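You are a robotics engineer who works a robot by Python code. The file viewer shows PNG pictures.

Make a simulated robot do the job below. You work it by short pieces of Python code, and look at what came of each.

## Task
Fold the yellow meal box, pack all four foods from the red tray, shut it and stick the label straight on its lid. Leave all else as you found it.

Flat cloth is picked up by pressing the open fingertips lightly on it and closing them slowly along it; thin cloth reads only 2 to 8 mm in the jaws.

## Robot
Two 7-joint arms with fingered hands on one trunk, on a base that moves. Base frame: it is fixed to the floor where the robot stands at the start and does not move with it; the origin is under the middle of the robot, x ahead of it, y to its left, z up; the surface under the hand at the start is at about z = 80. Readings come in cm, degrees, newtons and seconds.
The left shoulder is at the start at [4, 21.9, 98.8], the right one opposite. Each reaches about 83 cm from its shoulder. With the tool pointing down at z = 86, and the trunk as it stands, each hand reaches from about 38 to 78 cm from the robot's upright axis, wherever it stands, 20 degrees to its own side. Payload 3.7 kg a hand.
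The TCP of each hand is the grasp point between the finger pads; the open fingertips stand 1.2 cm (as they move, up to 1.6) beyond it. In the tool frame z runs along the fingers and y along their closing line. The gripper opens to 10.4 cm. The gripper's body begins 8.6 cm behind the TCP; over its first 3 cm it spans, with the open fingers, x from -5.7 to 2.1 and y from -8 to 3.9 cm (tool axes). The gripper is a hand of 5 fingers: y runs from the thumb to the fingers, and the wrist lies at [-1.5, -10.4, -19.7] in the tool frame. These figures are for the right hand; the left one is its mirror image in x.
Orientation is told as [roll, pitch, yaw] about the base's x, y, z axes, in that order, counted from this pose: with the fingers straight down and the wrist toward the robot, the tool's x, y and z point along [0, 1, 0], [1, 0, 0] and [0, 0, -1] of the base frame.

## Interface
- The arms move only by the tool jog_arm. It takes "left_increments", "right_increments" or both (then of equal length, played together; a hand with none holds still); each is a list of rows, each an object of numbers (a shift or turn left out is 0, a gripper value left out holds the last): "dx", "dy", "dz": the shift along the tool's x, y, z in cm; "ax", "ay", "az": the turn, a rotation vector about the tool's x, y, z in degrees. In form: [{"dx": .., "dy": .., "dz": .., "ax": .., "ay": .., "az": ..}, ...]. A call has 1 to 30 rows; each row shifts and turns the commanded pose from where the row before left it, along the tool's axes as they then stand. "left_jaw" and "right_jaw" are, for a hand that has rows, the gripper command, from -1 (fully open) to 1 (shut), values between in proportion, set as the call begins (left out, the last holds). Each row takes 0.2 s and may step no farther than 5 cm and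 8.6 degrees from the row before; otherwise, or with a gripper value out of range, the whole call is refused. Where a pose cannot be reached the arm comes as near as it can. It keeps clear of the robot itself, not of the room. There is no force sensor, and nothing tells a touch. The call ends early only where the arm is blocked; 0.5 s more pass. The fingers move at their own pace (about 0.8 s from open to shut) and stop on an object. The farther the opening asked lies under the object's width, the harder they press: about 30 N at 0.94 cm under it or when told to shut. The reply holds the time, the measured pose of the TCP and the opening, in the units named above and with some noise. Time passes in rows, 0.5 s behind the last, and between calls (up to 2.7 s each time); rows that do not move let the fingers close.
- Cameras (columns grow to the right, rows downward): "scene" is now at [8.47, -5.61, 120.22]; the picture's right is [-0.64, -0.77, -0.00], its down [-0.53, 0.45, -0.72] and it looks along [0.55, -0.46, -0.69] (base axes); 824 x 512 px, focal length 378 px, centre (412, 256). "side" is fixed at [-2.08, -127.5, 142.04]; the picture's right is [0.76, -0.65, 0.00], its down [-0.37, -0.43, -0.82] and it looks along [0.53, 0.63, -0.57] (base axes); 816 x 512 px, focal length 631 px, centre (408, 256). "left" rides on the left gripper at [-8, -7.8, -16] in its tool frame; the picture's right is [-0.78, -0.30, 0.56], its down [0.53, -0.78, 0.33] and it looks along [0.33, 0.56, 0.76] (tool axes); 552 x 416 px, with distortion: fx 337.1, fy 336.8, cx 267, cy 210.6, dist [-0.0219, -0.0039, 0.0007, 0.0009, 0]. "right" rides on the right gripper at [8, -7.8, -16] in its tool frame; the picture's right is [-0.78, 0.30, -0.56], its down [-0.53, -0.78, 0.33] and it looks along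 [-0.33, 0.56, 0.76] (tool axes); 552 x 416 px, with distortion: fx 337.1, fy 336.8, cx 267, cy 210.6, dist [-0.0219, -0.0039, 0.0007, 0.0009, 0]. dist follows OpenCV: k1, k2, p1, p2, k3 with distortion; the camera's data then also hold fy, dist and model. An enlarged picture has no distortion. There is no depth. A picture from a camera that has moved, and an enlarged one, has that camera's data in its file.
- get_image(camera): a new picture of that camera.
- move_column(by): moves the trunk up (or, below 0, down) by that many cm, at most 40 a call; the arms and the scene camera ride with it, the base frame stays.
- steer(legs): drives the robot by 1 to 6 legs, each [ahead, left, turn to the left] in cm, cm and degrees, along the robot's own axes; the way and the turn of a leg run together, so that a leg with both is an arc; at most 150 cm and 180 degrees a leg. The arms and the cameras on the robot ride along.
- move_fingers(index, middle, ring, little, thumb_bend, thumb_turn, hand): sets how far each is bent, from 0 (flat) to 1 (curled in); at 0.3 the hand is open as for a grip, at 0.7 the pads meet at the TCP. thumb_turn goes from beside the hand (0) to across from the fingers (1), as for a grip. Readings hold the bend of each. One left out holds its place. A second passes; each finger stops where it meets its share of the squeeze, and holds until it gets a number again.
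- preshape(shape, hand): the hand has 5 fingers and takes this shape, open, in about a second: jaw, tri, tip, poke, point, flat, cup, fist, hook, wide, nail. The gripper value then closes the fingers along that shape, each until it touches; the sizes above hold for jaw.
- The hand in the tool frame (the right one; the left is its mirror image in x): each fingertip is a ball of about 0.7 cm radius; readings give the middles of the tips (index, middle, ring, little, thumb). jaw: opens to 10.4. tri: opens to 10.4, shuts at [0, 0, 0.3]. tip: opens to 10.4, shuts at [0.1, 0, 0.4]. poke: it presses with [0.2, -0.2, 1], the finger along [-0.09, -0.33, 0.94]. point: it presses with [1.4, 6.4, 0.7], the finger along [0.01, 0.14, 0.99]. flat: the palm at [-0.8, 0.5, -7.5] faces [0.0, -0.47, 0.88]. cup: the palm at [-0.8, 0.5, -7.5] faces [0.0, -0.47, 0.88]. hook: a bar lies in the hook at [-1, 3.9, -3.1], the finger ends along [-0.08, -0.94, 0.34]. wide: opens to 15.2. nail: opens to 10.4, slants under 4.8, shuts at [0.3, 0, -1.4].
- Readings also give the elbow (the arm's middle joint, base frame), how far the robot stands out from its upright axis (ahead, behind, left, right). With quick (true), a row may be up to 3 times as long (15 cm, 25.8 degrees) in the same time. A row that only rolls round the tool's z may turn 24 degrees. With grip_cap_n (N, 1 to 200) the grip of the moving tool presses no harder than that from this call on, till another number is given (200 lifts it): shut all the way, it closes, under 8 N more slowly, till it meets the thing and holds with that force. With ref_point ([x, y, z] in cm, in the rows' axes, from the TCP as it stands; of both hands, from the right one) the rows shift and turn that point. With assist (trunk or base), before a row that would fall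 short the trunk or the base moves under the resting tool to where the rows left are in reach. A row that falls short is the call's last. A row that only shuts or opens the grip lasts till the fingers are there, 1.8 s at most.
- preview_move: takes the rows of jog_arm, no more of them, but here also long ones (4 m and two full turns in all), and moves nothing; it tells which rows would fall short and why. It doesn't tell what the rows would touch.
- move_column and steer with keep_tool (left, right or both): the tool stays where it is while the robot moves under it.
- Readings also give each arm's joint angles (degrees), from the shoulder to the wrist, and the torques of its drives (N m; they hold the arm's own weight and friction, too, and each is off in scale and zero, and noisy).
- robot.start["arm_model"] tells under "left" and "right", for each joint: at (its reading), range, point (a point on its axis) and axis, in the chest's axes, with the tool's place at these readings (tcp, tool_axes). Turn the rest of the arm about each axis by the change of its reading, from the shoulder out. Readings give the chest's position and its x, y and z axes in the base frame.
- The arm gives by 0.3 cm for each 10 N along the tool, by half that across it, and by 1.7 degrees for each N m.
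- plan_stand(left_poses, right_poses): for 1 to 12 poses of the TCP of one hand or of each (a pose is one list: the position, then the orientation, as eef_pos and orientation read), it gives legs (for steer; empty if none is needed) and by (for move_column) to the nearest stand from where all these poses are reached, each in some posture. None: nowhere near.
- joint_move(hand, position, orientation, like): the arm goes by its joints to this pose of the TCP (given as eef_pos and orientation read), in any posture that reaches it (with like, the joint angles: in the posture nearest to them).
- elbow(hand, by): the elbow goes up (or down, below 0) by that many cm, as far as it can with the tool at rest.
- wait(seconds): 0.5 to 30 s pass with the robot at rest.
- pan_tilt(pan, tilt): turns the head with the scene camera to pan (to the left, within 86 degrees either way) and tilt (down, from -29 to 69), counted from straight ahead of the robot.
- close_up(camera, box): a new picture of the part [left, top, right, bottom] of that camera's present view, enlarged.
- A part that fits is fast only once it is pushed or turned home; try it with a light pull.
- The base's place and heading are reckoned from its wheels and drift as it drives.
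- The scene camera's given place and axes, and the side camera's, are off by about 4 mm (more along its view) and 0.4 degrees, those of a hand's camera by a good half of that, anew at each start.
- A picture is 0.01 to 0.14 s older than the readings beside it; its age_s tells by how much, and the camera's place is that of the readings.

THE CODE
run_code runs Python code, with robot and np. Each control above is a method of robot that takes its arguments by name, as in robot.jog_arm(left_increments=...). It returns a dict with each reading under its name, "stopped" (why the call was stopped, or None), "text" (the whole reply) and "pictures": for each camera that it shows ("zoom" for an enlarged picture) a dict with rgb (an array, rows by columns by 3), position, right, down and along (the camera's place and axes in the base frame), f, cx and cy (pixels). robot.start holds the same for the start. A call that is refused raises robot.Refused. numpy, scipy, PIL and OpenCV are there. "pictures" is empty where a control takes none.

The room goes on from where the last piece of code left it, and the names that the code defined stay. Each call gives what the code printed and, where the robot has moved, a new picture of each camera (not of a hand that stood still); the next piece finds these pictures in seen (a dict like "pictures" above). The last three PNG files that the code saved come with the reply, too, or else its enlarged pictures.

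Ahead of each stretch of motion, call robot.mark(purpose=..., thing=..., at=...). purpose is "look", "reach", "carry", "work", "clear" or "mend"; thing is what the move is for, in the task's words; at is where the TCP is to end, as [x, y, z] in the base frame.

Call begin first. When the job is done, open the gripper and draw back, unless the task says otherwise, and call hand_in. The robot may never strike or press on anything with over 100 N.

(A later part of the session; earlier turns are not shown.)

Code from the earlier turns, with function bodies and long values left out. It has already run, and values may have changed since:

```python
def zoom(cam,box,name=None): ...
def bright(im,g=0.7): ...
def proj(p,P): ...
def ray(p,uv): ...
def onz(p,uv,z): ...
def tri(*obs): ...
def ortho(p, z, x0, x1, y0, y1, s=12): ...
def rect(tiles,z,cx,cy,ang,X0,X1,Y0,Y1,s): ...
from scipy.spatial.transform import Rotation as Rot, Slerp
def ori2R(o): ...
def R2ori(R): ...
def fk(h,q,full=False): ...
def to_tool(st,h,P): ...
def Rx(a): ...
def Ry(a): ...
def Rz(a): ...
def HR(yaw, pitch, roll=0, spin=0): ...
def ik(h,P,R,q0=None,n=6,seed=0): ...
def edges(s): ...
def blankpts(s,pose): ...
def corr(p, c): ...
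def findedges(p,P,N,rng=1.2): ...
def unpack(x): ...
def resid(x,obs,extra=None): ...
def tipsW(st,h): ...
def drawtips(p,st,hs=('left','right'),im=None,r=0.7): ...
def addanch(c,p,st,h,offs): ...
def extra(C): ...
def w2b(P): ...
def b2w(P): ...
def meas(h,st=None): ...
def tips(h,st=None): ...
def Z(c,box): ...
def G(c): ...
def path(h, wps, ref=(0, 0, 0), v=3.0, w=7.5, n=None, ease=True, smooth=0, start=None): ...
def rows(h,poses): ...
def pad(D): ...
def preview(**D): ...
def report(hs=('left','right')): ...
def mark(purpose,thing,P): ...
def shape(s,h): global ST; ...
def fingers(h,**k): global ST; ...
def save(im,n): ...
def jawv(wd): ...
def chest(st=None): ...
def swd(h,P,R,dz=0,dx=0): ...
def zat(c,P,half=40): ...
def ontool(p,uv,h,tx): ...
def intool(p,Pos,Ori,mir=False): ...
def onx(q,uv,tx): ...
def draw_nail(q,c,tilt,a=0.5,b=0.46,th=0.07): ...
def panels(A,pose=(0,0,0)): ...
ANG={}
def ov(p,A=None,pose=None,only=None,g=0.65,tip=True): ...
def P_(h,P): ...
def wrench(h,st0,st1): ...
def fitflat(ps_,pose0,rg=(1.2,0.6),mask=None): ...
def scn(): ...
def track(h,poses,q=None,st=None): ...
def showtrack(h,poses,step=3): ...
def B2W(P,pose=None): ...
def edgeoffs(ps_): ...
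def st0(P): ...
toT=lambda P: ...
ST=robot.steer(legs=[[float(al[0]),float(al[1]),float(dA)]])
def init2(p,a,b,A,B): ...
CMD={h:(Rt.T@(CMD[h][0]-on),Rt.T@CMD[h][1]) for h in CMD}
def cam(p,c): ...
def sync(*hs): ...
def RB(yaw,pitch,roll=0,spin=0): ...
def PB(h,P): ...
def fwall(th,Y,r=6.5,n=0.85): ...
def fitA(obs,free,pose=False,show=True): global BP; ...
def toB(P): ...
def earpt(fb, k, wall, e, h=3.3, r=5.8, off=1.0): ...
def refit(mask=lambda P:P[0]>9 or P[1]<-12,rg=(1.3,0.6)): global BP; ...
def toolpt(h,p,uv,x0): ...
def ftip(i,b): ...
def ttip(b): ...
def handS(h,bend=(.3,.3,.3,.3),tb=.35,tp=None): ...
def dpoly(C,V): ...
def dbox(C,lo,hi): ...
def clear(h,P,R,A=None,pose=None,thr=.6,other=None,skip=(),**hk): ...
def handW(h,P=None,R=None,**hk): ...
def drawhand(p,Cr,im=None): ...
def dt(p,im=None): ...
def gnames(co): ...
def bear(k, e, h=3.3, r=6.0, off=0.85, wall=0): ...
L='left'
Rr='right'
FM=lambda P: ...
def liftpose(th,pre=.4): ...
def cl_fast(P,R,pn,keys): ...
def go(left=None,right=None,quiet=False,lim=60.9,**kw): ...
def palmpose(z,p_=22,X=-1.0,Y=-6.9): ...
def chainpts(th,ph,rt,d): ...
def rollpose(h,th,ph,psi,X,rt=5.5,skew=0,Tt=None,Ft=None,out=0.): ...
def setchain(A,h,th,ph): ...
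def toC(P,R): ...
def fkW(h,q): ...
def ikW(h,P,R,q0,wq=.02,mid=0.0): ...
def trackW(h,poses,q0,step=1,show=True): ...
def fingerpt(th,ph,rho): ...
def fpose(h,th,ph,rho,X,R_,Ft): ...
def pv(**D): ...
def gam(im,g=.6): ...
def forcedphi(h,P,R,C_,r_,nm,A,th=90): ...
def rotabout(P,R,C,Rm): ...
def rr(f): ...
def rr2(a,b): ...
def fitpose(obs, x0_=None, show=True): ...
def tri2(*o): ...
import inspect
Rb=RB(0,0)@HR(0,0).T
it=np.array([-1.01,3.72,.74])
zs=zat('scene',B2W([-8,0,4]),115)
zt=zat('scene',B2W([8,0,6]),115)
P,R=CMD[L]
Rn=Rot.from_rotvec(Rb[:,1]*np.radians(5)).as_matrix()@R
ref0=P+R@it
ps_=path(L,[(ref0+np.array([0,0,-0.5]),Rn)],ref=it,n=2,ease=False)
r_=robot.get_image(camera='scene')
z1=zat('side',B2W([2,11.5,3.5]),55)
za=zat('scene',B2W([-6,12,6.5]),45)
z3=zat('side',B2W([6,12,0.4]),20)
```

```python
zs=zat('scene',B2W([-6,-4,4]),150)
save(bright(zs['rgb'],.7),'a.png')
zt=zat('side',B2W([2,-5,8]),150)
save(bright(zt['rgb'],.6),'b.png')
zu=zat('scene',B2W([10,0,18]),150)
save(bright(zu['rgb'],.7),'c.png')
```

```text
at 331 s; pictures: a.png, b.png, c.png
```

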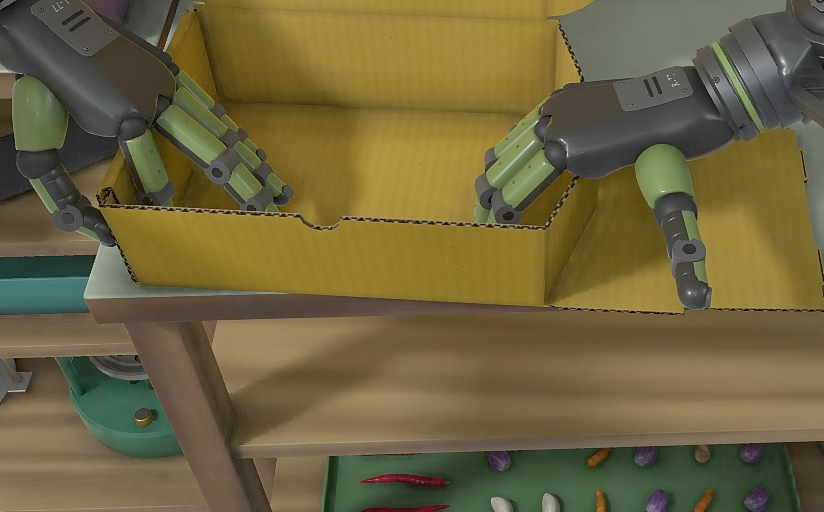

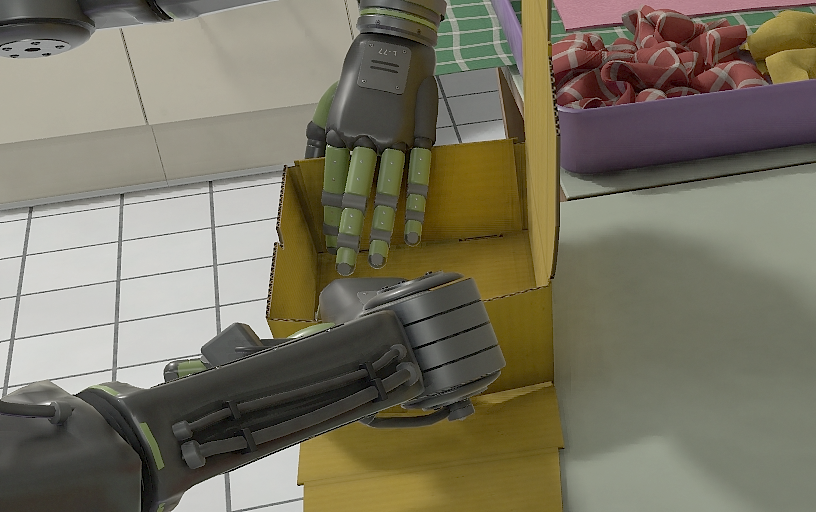

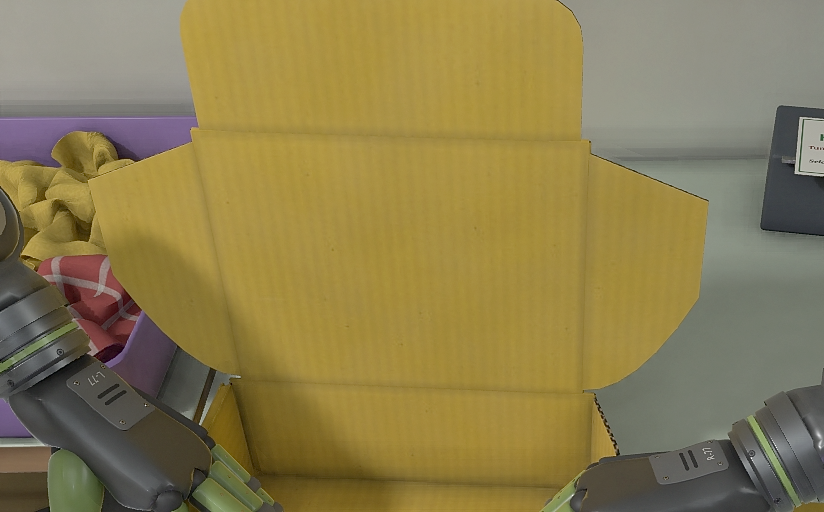

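```python
BP=fitpose([(zs,(137,283),[-8.33,12.35,0.1]),(zs,(552,307),[-8.33,-12.35,0.2]),(zs,(683,313),[-8.33,-20.2,0.15]),(zt,(299,485),[-8.33,-20.2,0.2]),(zt,(565,448),[8.33,-20.2,0.2])])
fitA([(zs,(102,206),'f',1+1,0),(zs,(546,227),'f',1,0),(zt,(268,318),'f',1,0),(zt,(286,166),'f',2,0)],['f'])
fitA([(zu,(594,394),'b',1,0),(zt,(550,285),'b',1,0),(zu,(192,128),'lid',2,0),(zu,(590,141),'lid',1,0)],['b','lid'])
save(ov(zs,tip=False),'a.png'); save(ov(zt,tip=False),'b.png'); save(ov(zu,tip=False),'c.png')
```

```text
pose [ 2.82  8.93 -5.99] res cm [ 0.01  0.02 -0.12 -0.04  0.1   0.1  -0.05 -0.    0.12 -0.  ]
{'f': 82.7} [ 2.82  8.93 -5.99] res 0.12
{'b': 84.5, 'lid': -1.7} [ 2.82  8.93 -5.99] res 0.17
at 331 s; pictures: a.png, b.png, c.png
```

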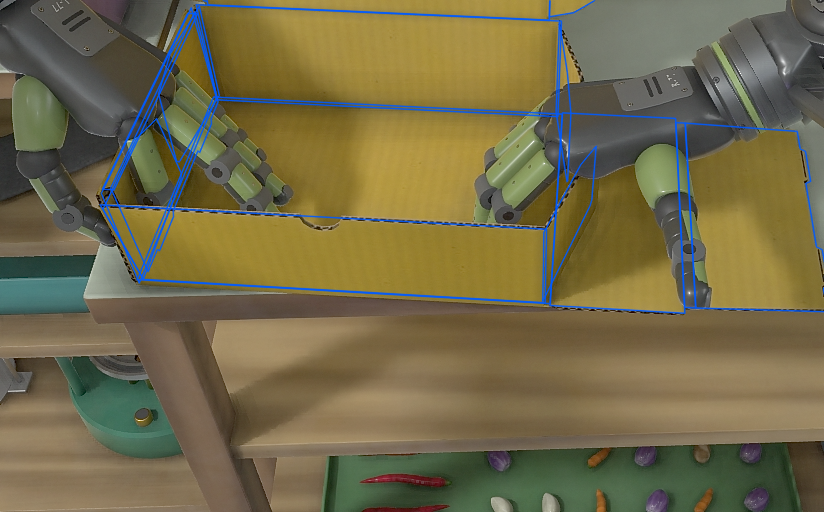

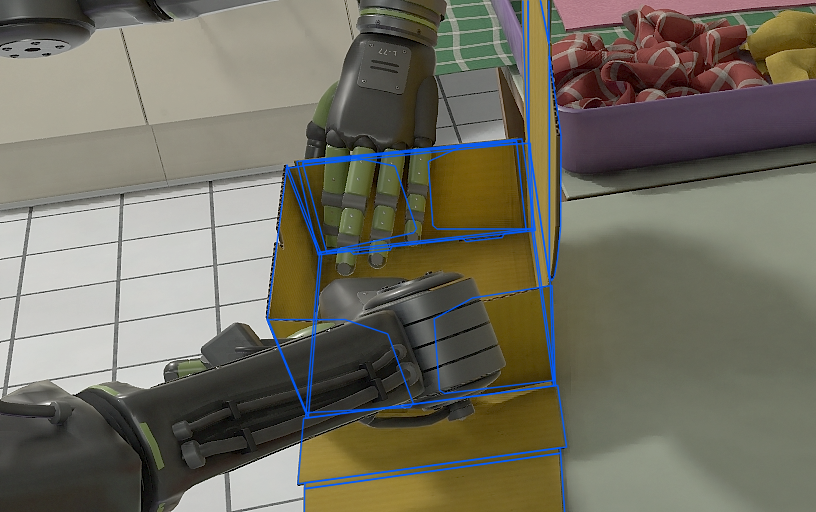

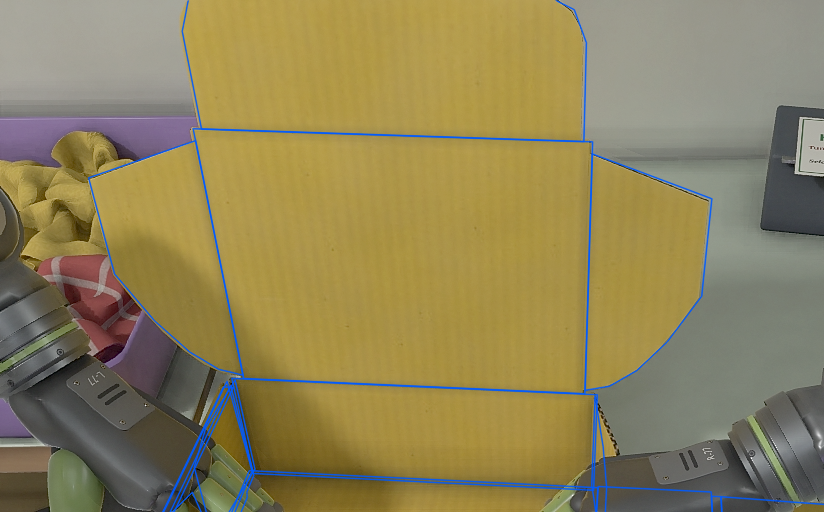

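```python
pr=G('right'); 
za=zat('right',B2W([-4.3,11.6,0.5]),46)
zb=zat('right',B2W([4.3,11.6,0.5]),46)
zc=zat('side',B2W([4.3,11.6,0.4]),14)
print(za['f'],zc['f'],toB(pr['position']),toB(zc['position']))
save(np.hstack([bright(pr['rgb'],.6),bright(za['rgb'],.5)]),'a.png'); save(bright(zb['rgb'],.5),'b.png'); save(bright(zc['rgb'],.5),'c.png')
```

```text
2016.8 10093.3 [ -8.63 -26.48  13.95] [   8.46 -115.67   61.88]
Traceback (most recent call last):
  File "code164", line 6, in <module>
    save(np.hstack([bright(pr['rgb'],.6),bright(za['rgb'],.5)]),'a.png'); save(bright(zb['rgb'],.5),'b.png'); save(bright(zc['rgb'],.5),'c.png')
         ~~~~~~~~~^^^^^^^^^^^^^^^^^^^^^^^^^^^^^^^^^^^^^^^^^^^^^
ValueError: all the input array dimensions except for the concatenation axis must match exactly, but along dimension 0, the array at index 0 has size 416 and the array at index 1 has size 417
at 331 s; pictures: 725_zoom.png, 727_zoom.png, 729_zoom.png
```

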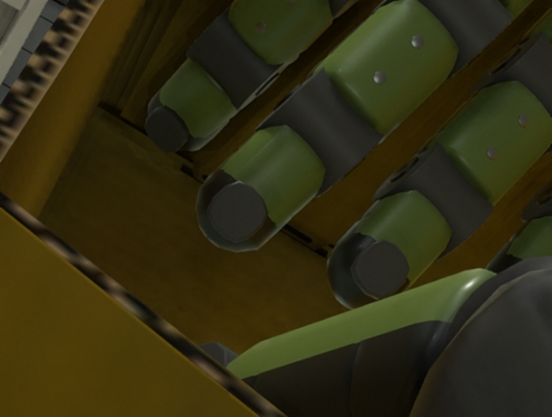

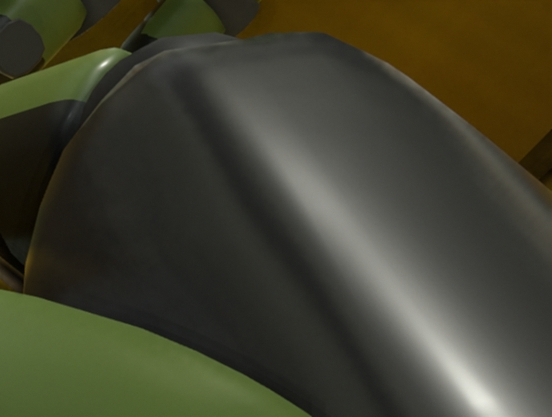

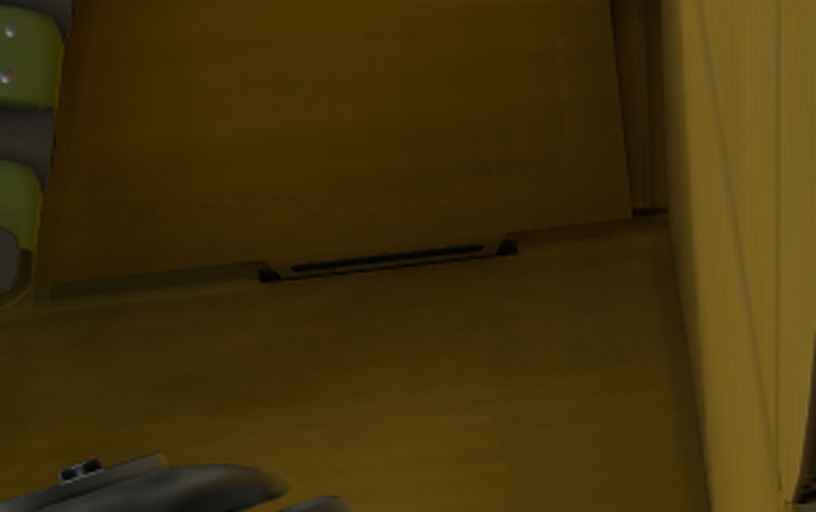

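```python
Rb=RB(0,0)@HR(0,0).T
P,R=CMD[L]; print(clear(L,P,R,thr=.5,tp=np.array(ST['left_fingertips'])))
ps_=path(L,[(P+np.array([0,0,-1.5]),R)],n=3,ease=False)
print(pv(left=ps_), swd(L,*ps_[-1]))
mark('work','yellow meal box: left tabs',ps_[-1][0])
go(left=ps_)
z1=zat('side',B2W([0,11.5,3.5]),55)
za=zat('scene',B2W([-8,12,6.5]),45)
z3=zat('side',B2W([4.3,11.6,0.4]),17)
save(gam(z1['rgb'],.6),'a.png'); save(bright(z3['rgb'],.6),'b.png'); save(bright(za['rgb'],.7),'c.png')
```

```text
{'base:indextip': 0.13, 'fl:index': -0.77, 'fl:indextip': -0.44, 'fl:middle': 0.27, 'fl:thumbtip': 0.48, 'sl:index': -0.33, 'sl:indextip': -0.07, 'sl:middle': 0.29, 'sl:ring': 0.33, 'sl:thumb': 0.46, 'sl:thumbtip': 0.15, 'sl:palm': -0.4, 'ol:index': -0.77, 'ol:middle': 0.12, 'ol:ring': -0.03, 'ol:little': 0.25, 'ol:palm': -0.32, 'il:index': -0.7, 'il:indextip': -0.44, 'il:middle': 0.06, 'il:ring': 0.0, 'il:little': 0.31, 'il:palm': -0.46}
3 every row is in reach 57.596714504692095
left tcp [-0.89 23.93  1.84] err [-0.14 -0.33  1.42] [-0.6 -0.   0.4] w 2.26 q [69.0, 28.9, -51.0, 46.8, 93.4, -108.7, -80.8] elb [-21.  36.  19.]
    tips [[-2.66, 20.66, 1.16], [-2.15, 13.7, 2.75], [0.05, 13.53, 2.98], [2.75, 15.26, 3.5], [-3.75, 22.62, 4.31]] tq [1.18, 1.32, -1.27, -0.53, -1.79, 1.38, 1.1]
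at 332 s; pictures: scene, side, a.png, b.png, c.png
```

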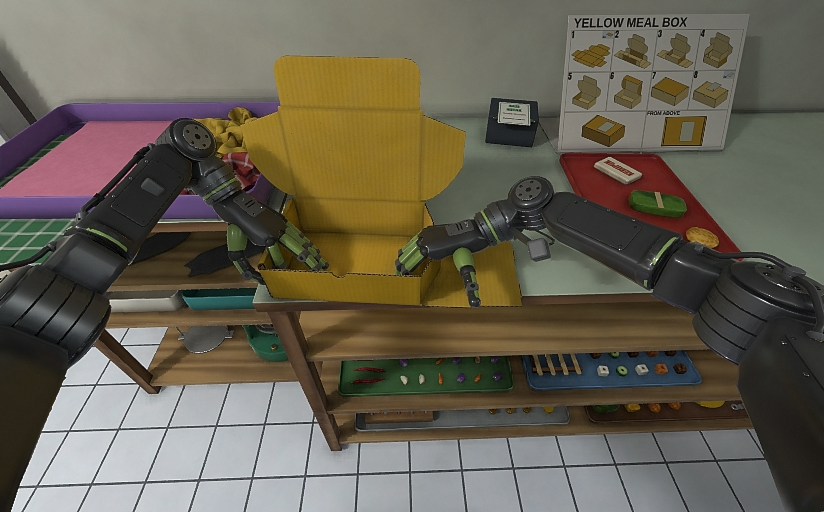

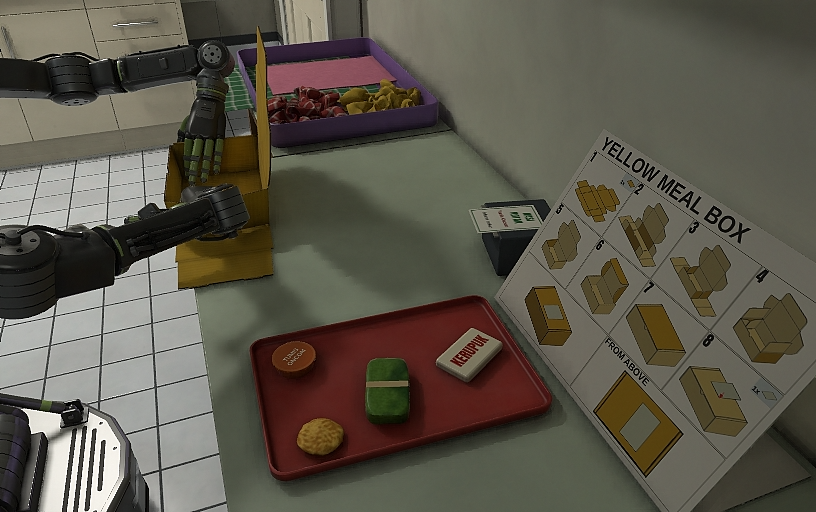

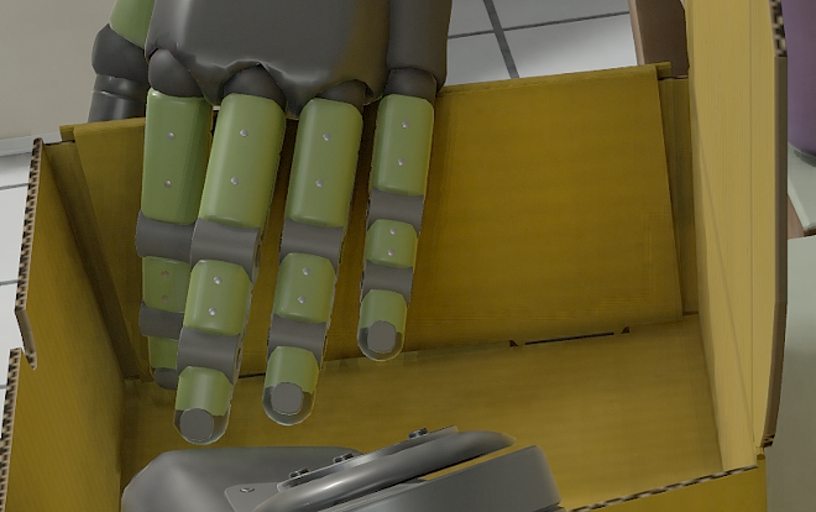

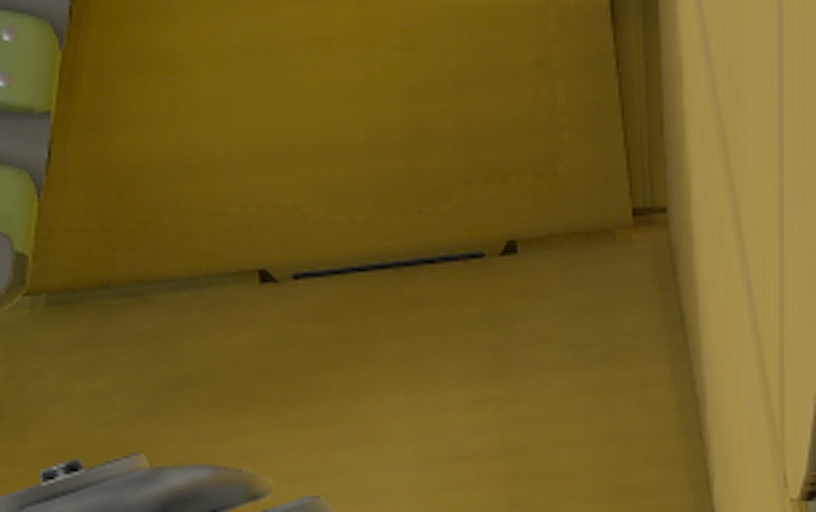

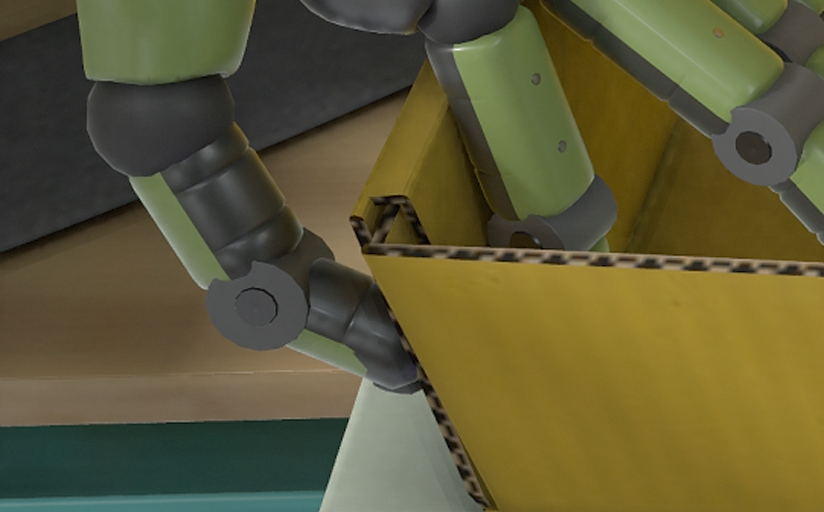

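```python
P,R=CMD[L]
ps_=path(L,[(P+np.array([0,0,-0.55]),R)],n=2,ease=False)
mark('work','yellow meal box: left tabs',ps_[-1][0])
go(left=ps_)
z1=zat('side',B2W([0,11.5,3.5]),55)
za=zat('scene',B2W([-8,12,6.5]),45)
z3=zat('side',B2W([4.3,11.6,0.4]),17)
save(gam(z1['rgb'],.6),'a.png'); save(bright(z3['rgb'],.6),'b.png'); save(bright(za['rgb'],.7),'c.png')
```

```text
left tcp [-0.87 23.88  1.79] err [-0.11 -0.37  1.92] [-1.2 -0.3  0.4] w 2.25 q [68.9, 28.8, -50.8, 46.4, 93.4, -108.5, -81.3] elb [-21.  36.  19.]
    tips [[-2.63, 20.61, 1.14], [-2.13, 13.66, 2.8], [0.07, 13.5, 3.04], [2.76, 15.24, 3.56], [-3.73, 22.6, 4.26]] tq [-1.98, -0.47, -3.09, -1.89, -2.64, 1.79, 0.97]
at 333 s; pictures: scene, side, a.png, b.png, c.png
```

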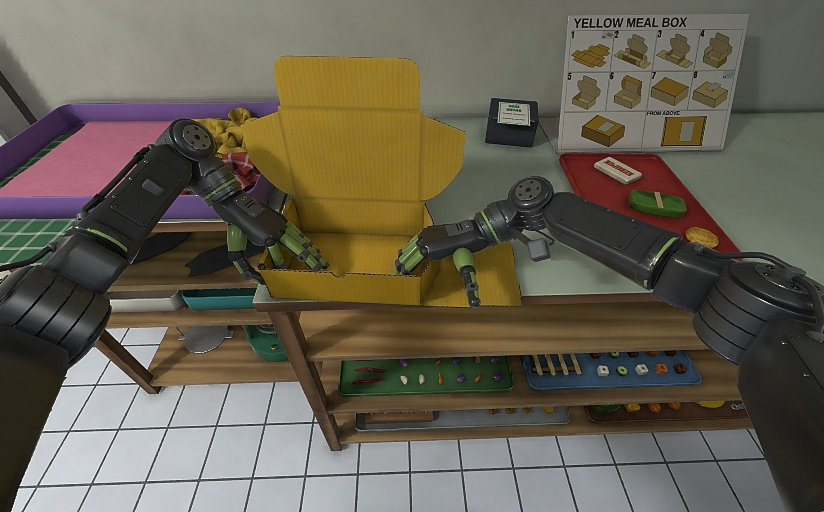

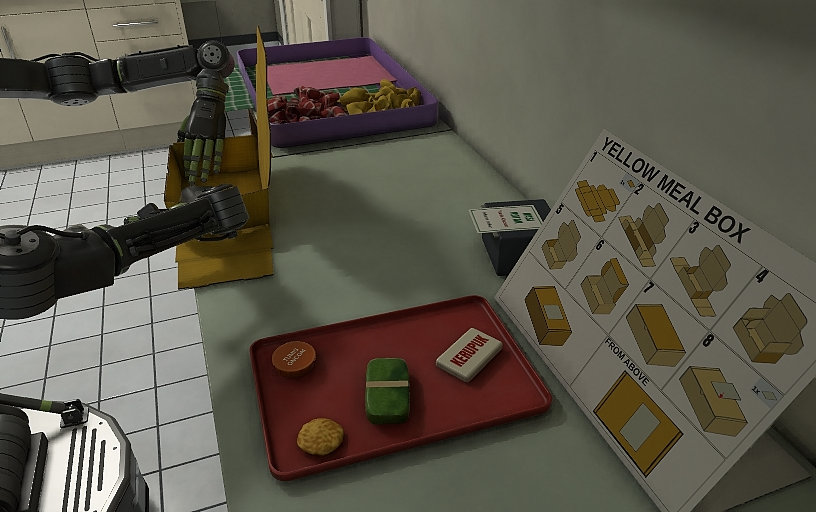

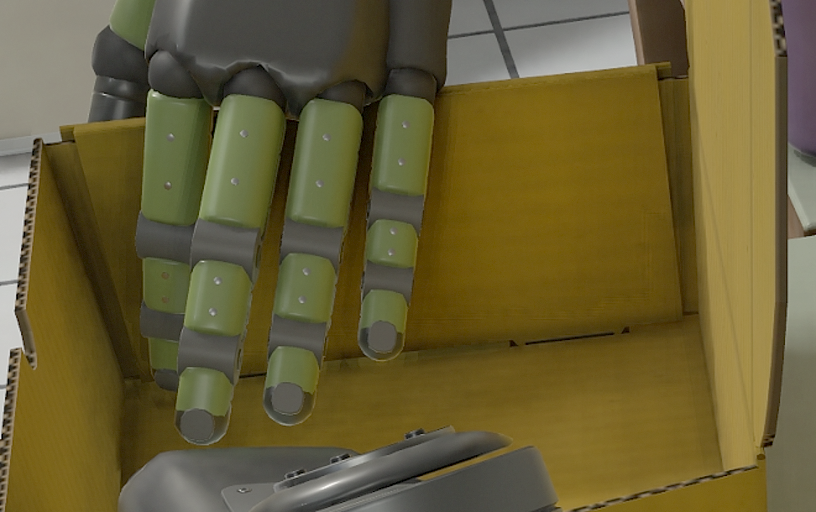

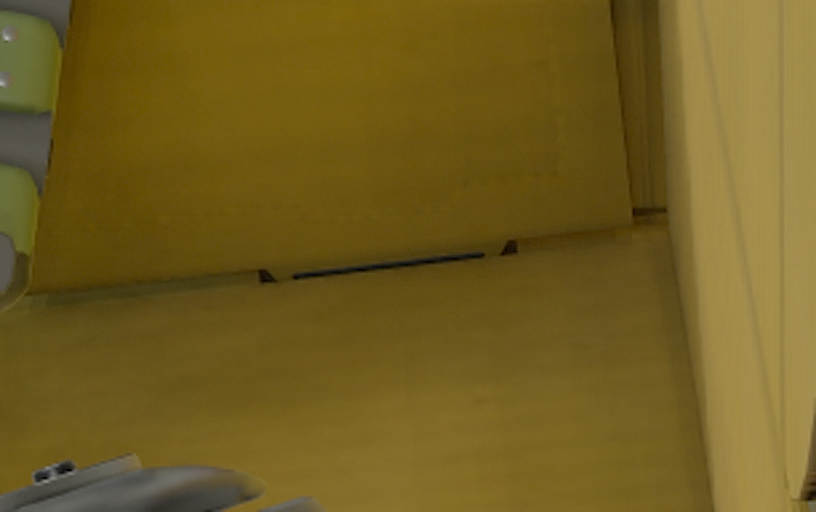

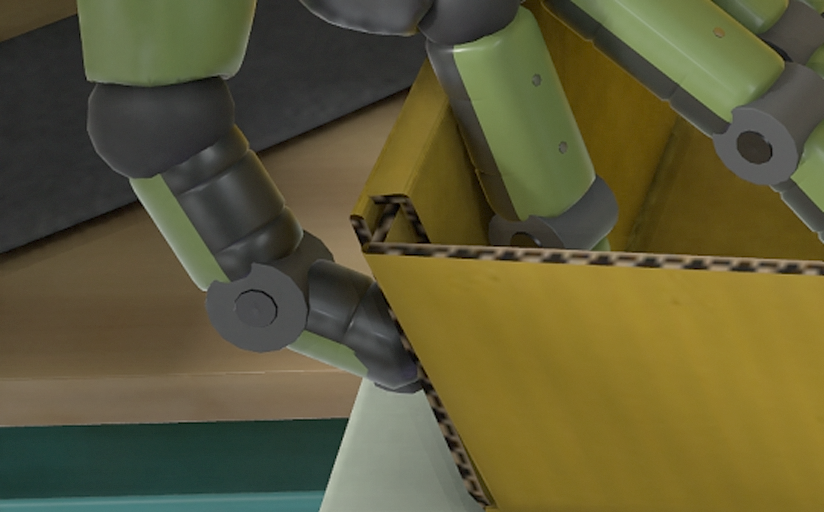

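```python
za=zat('side',B2W([-4.3,-28.6,0.2]),20)
zb=zat('scene',B2W([-4.3,-28.6,0.2]),25)
zc=zat('left',B2W([4.3,-11.7,0.3]),40)
save(bright(za['rgb'],.6),'a.png'); save(bright(zb['rgb'],.7),'b.png'); save(bright(zc['rgb'],.6),'c.png')
```

```text
at 333 s; pictures: a.png, b.png, c.png
```

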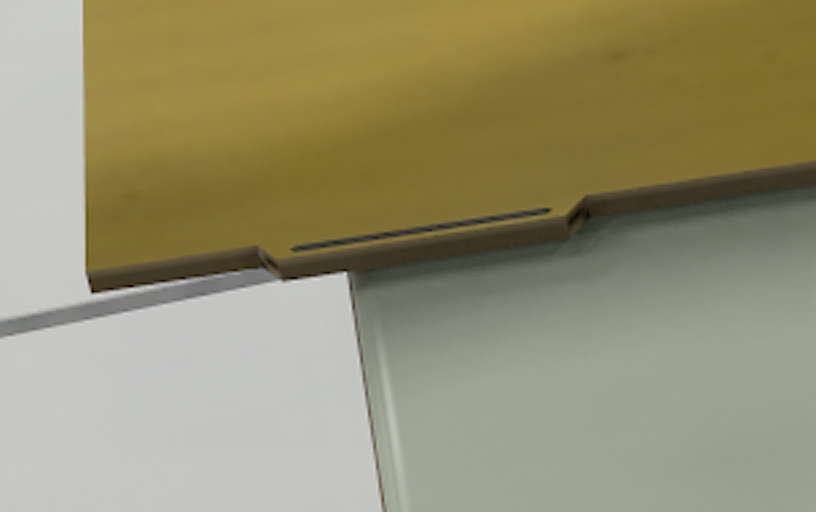

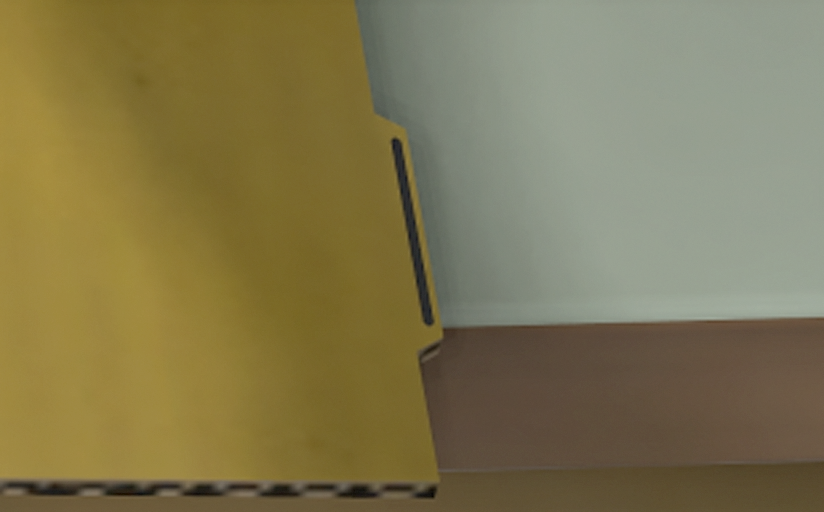

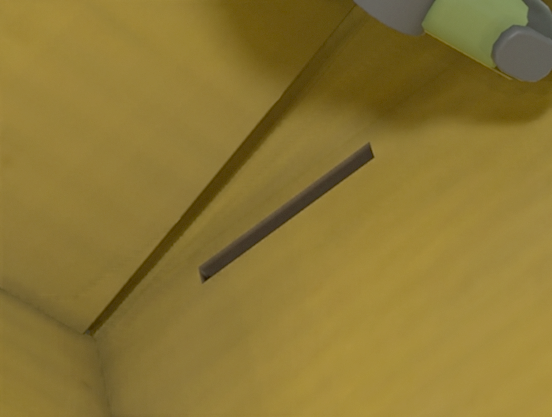

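```python
P,R=CMD[L]
ps_=path(L,[(P+np.array([0,0,2.5]),R)],n=3,ease=False)
mark('work','yellow meal box: check left tabs',ps_[-1][0])
fingers(L,thumb_bend=.78,index=.38)
go(left=ps_)
z1=zat('side',B2W([0,11.5,3.5]),55)
za=zat('scene',B2W([-8,12,6.5]),45)
z3=zat('side',B2W([4.3,11.6,0.4]),17)
save(gam(z1['rgb'],.6),'a.png'); save(bright(z3['rgb'],.6),'b.png'); save(bright(za['rgb'],.7),'c.png')
```

```text
left [0.38, 0.03, 0.0, 0.04, 0.82, 0.49] [[-0.76, 4.67, 0.63], [1.13, 10.16, -1.6], [3.19, 9.73, -2.33], [4.71, 7.29, -3.3], [-4.36, 0.03, -0.85]]
left tcp [-0.96 23.89  2.25] err [-0.21 -0.36 -0.12] [0.4 2.2 2.1] w 4.4 q [69.4, 28.6, -50.7, 46.7, 93.3, -110.1, -77.6] elb [-21.  36.  19.]
    tips [[-2.89, 19.65, 1.65], [-1.89, 13.61, 3.02], [0.33, 13.51, 3.17], [2.66, 15.08, 3.99], [-4.64, 24.64, 4.18]] tq [15.12, 1.77, 3.53, 2.54, 0.37, -0.24, 0.17]
at 335 s; pictures: scene, left, side, a.png, b.png, c.png
```

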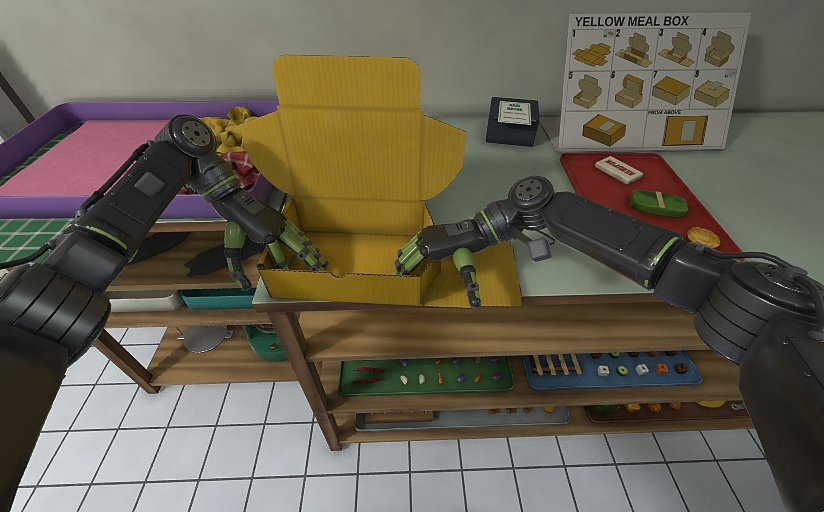

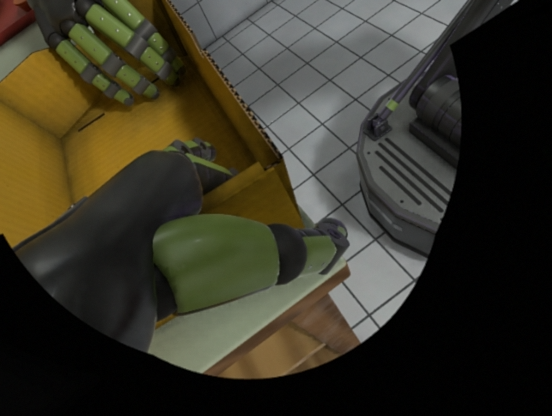

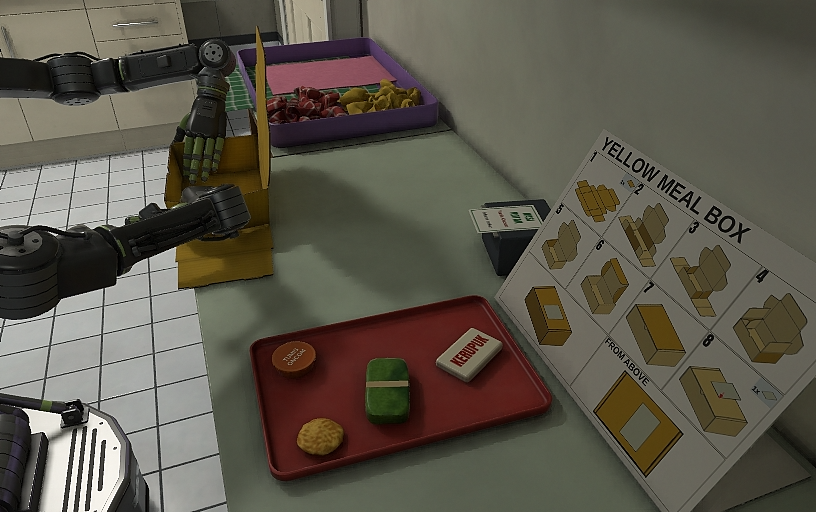

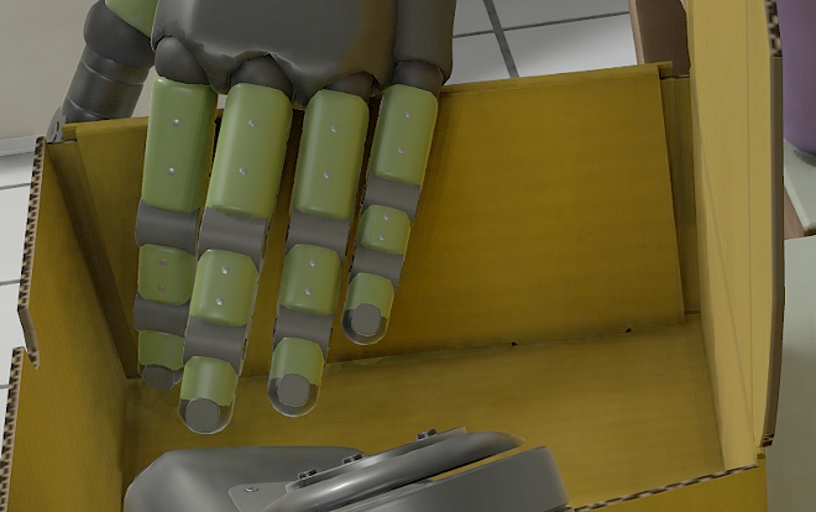

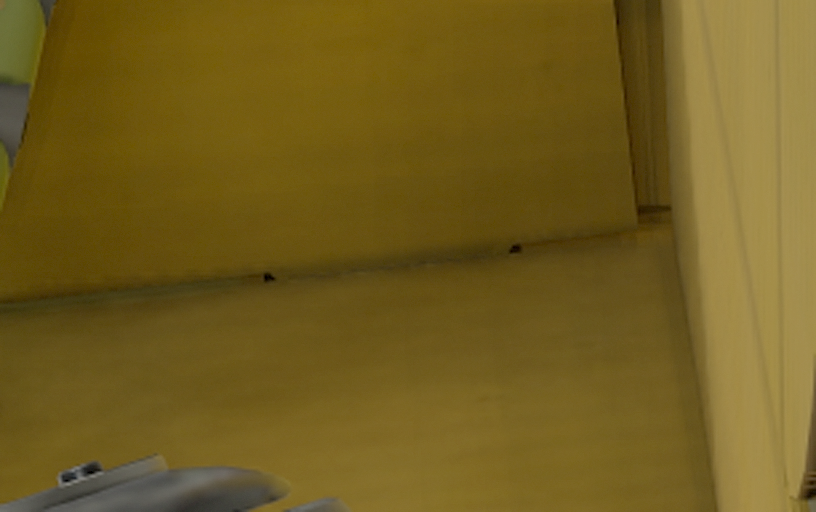

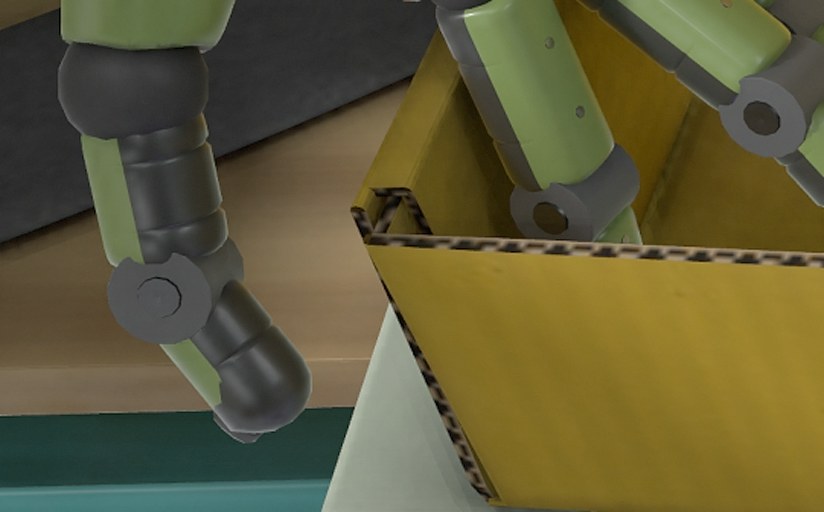

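```python
ANG.update(sl=90,ol=90,il=90,fl=90,bl=90,f=85,b=86)
P,R=CMD[Rr]; c0=np.array([-0.5,21,0])
wp=[]
for a in (-2,-4,-6):
    Q=Rz(a); wp.append((c0+Q@(P-c0)+np.array([0,0,-0.15]),Q@R))
pr_=path(Rr,wp,n=4,ease=False)
P,R=CMD[L]; Pn=P+np.array([0.3,0.2,-1.6]); Rn=Rz(-5)@R
pl_=path(L,[(P+np.array([0.3,0.2,0]),Rn)],n=4,ease=False); pl_+=path(L,[(Pn,Rn)],n=2,ease=False,start=pl_[-1])
print(pv(left=pl_,right=pr_+[pr_[-1]]*2))
mark('work','yellow meal box: draw its right end over the table edge',pr_[-1][0])
go(left=pl_,right=pr_)
zs=zat('scene',B2W([-6,-4,4]),150)
save(bright(zs['rgb'],.7),'a.png')
zt=zat('side',B2W([0,-5,8]),150)
save(bright(zt['rgb'],.6),'b.png')
```

```text
6 every row is in reach
left tcp [-0.49 23.98  1.82] err [-0.03 -0.47  1.05] [-1.1  0.4  1.9] w 4.33 q [70.8, 26.3, -51.5, 41.4, 91.9, -111.0, -86.2] elb [-20.  35.  19.]
    tips [[-2.77, 19.91, 1.26], [-2.36, 13.85, 2.83], [-0.17, 13.56, 3.05], [2.27, 14.93, 3.91], [-4.14, 25.11, 3.6]] tq [6.47, 1.39, 0.05, 0.09, -1.6, 0.3, 0.52]
right tcp [-6.06 -2.11  0.57] err [ 0.28 -0.03  0.98] [ 1.3 -1.2 -0.2] w 13.01 q [69.7, 34.4, -83.6, 78.9, 135.3, -52.5, -65.6] elb [-25. -38.  18.]
    tips [[-6.54, 1.03, 1.73], [-5.25, 0.92, 1.08], [-3.0, 0.32, 1.2], [-0.85, -0.17, 1.8], [-15.66, -7.74, 8.76]] tq [16.02, -0.11, 2.34, 2.27, -0.38, -0.96, -0.06]
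at 337 s; pictures: scene, right, left, side, a.png, b.png
```

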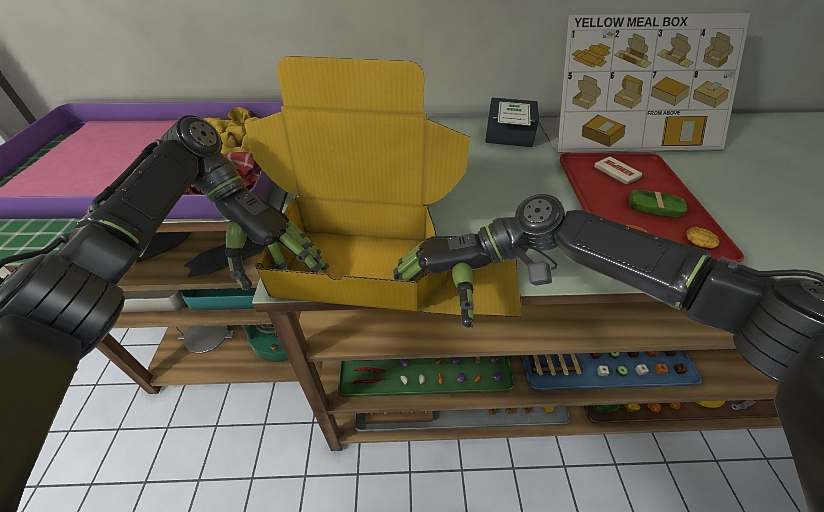

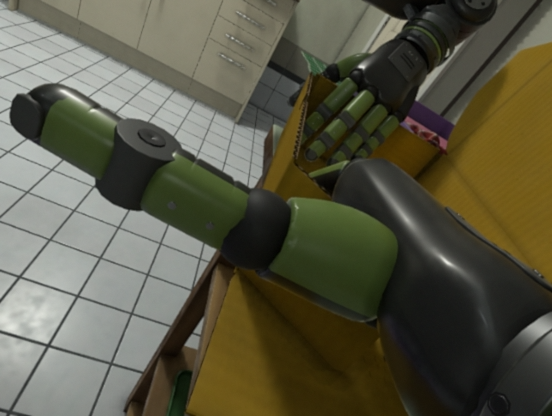

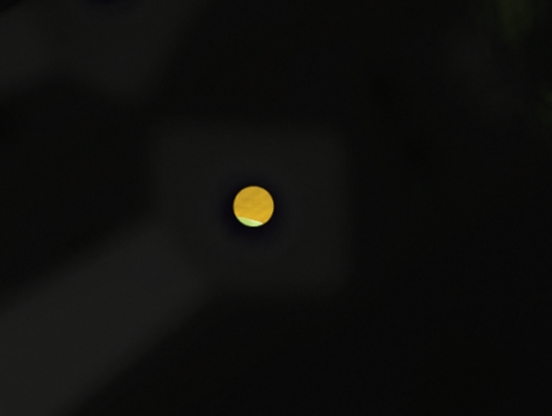

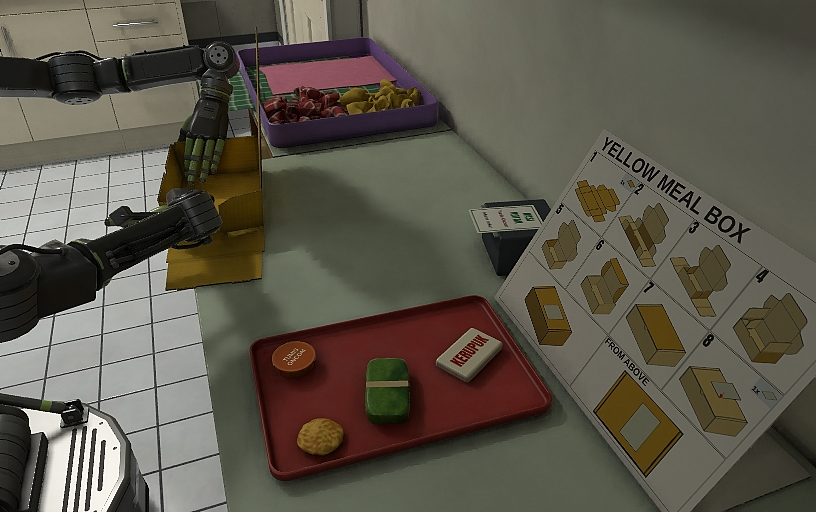

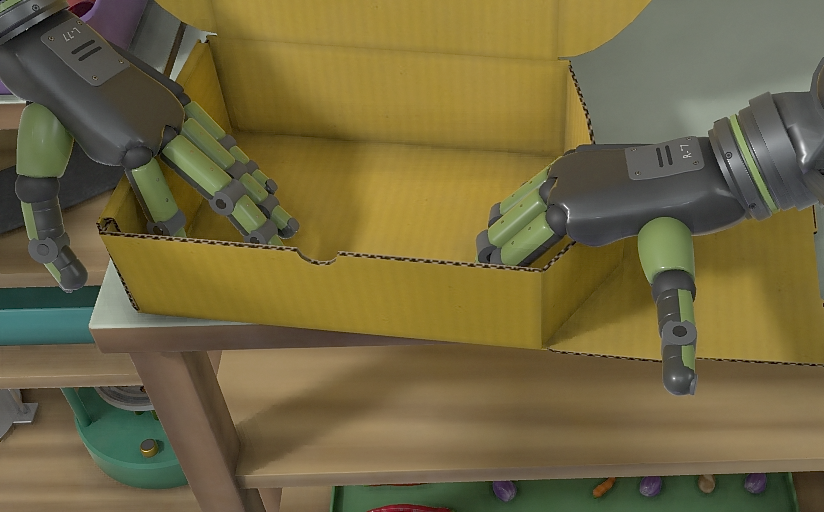

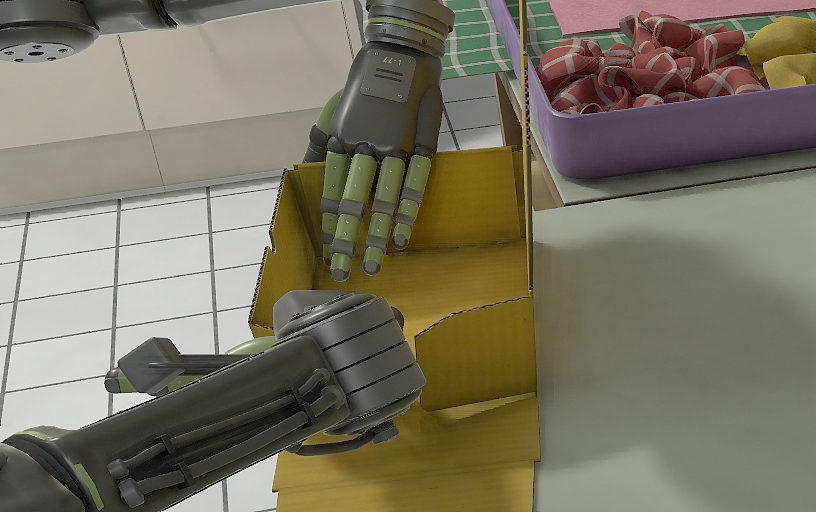

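```python
BP=fitpose([(zs,(138,311),[-8.33,12.35,0.1]),(zs,(548,349),[-8.33,-12.35,0.2]),(zt,(273,492),[-8.33,-20.2,0.2]),(zt,(540,460),[8.33,-20.2,0.2])])
Rb=RB(0,0)@HR(0,0).T
fitA([(zs,(104,232),'f',2,0),(zs,(542,270),'f',1,0),(zt,(250,323),'f',1,0),(zt,(288,170),'f',2,0)],['f'])
fitA([(zs,(569,60),'b',1,0),(zt,(529,297),'b',1,0)],['b'])
fitA([(zt,(416,337),'br',3,0),(zt,(448,316),'br',4,0),(zs,(593,142),'br',(4,5),0)],['br'])
fitA([(zs,(574,242),'fr',(4,5),0),(zs,(622,280),'fr',(0,1),0)],['fr'])
ANG['lid']=1
save(ov(zs,tip=False),'a.png'); save(ov(zt,tip=False),'b.png')
print([toB(t).round(1).tolist() for t in tips(Rr)],[toB(t).round(1).tolist() for t in tips(L)])
print(B2W([-7.75,-25,0]))
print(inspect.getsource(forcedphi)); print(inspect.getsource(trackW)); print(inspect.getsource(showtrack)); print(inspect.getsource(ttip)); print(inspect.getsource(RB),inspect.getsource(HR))
```

```text
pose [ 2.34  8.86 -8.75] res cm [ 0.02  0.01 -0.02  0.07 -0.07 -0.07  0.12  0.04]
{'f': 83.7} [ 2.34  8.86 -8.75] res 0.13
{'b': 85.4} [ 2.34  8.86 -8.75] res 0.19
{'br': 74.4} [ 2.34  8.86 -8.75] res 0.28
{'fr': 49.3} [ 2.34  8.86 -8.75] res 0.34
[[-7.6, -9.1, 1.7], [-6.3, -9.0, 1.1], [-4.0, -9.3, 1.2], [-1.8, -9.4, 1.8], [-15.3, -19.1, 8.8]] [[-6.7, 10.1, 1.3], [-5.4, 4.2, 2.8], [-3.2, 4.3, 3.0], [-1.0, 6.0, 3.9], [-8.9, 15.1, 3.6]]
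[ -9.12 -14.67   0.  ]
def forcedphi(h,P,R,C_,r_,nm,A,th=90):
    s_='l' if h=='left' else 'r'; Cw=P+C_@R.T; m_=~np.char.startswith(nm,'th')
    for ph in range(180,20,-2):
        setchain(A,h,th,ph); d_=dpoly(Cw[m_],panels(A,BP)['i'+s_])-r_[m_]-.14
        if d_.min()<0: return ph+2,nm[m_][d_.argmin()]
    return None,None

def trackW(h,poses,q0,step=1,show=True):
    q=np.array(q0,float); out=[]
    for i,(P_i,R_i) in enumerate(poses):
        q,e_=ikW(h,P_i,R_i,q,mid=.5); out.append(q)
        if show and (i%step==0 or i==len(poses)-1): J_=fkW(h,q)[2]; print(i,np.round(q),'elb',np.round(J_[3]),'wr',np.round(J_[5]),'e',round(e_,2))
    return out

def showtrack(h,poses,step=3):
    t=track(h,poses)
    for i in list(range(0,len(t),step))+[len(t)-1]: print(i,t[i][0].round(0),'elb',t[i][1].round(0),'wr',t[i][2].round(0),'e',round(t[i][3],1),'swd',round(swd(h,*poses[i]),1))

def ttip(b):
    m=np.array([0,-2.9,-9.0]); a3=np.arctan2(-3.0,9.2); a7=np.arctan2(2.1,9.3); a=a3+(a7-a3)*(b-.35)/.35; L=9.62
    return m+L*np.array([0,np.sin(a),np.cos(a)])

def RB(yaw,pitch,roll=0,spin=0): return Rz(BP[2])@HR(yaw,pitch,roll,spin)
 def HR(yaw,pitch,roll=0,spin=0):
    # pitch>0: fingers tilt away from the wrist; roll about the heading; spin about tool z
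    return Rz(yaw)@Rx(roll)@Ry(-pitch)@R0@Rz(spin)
at 337 s; pictures: a.png, b.png
```

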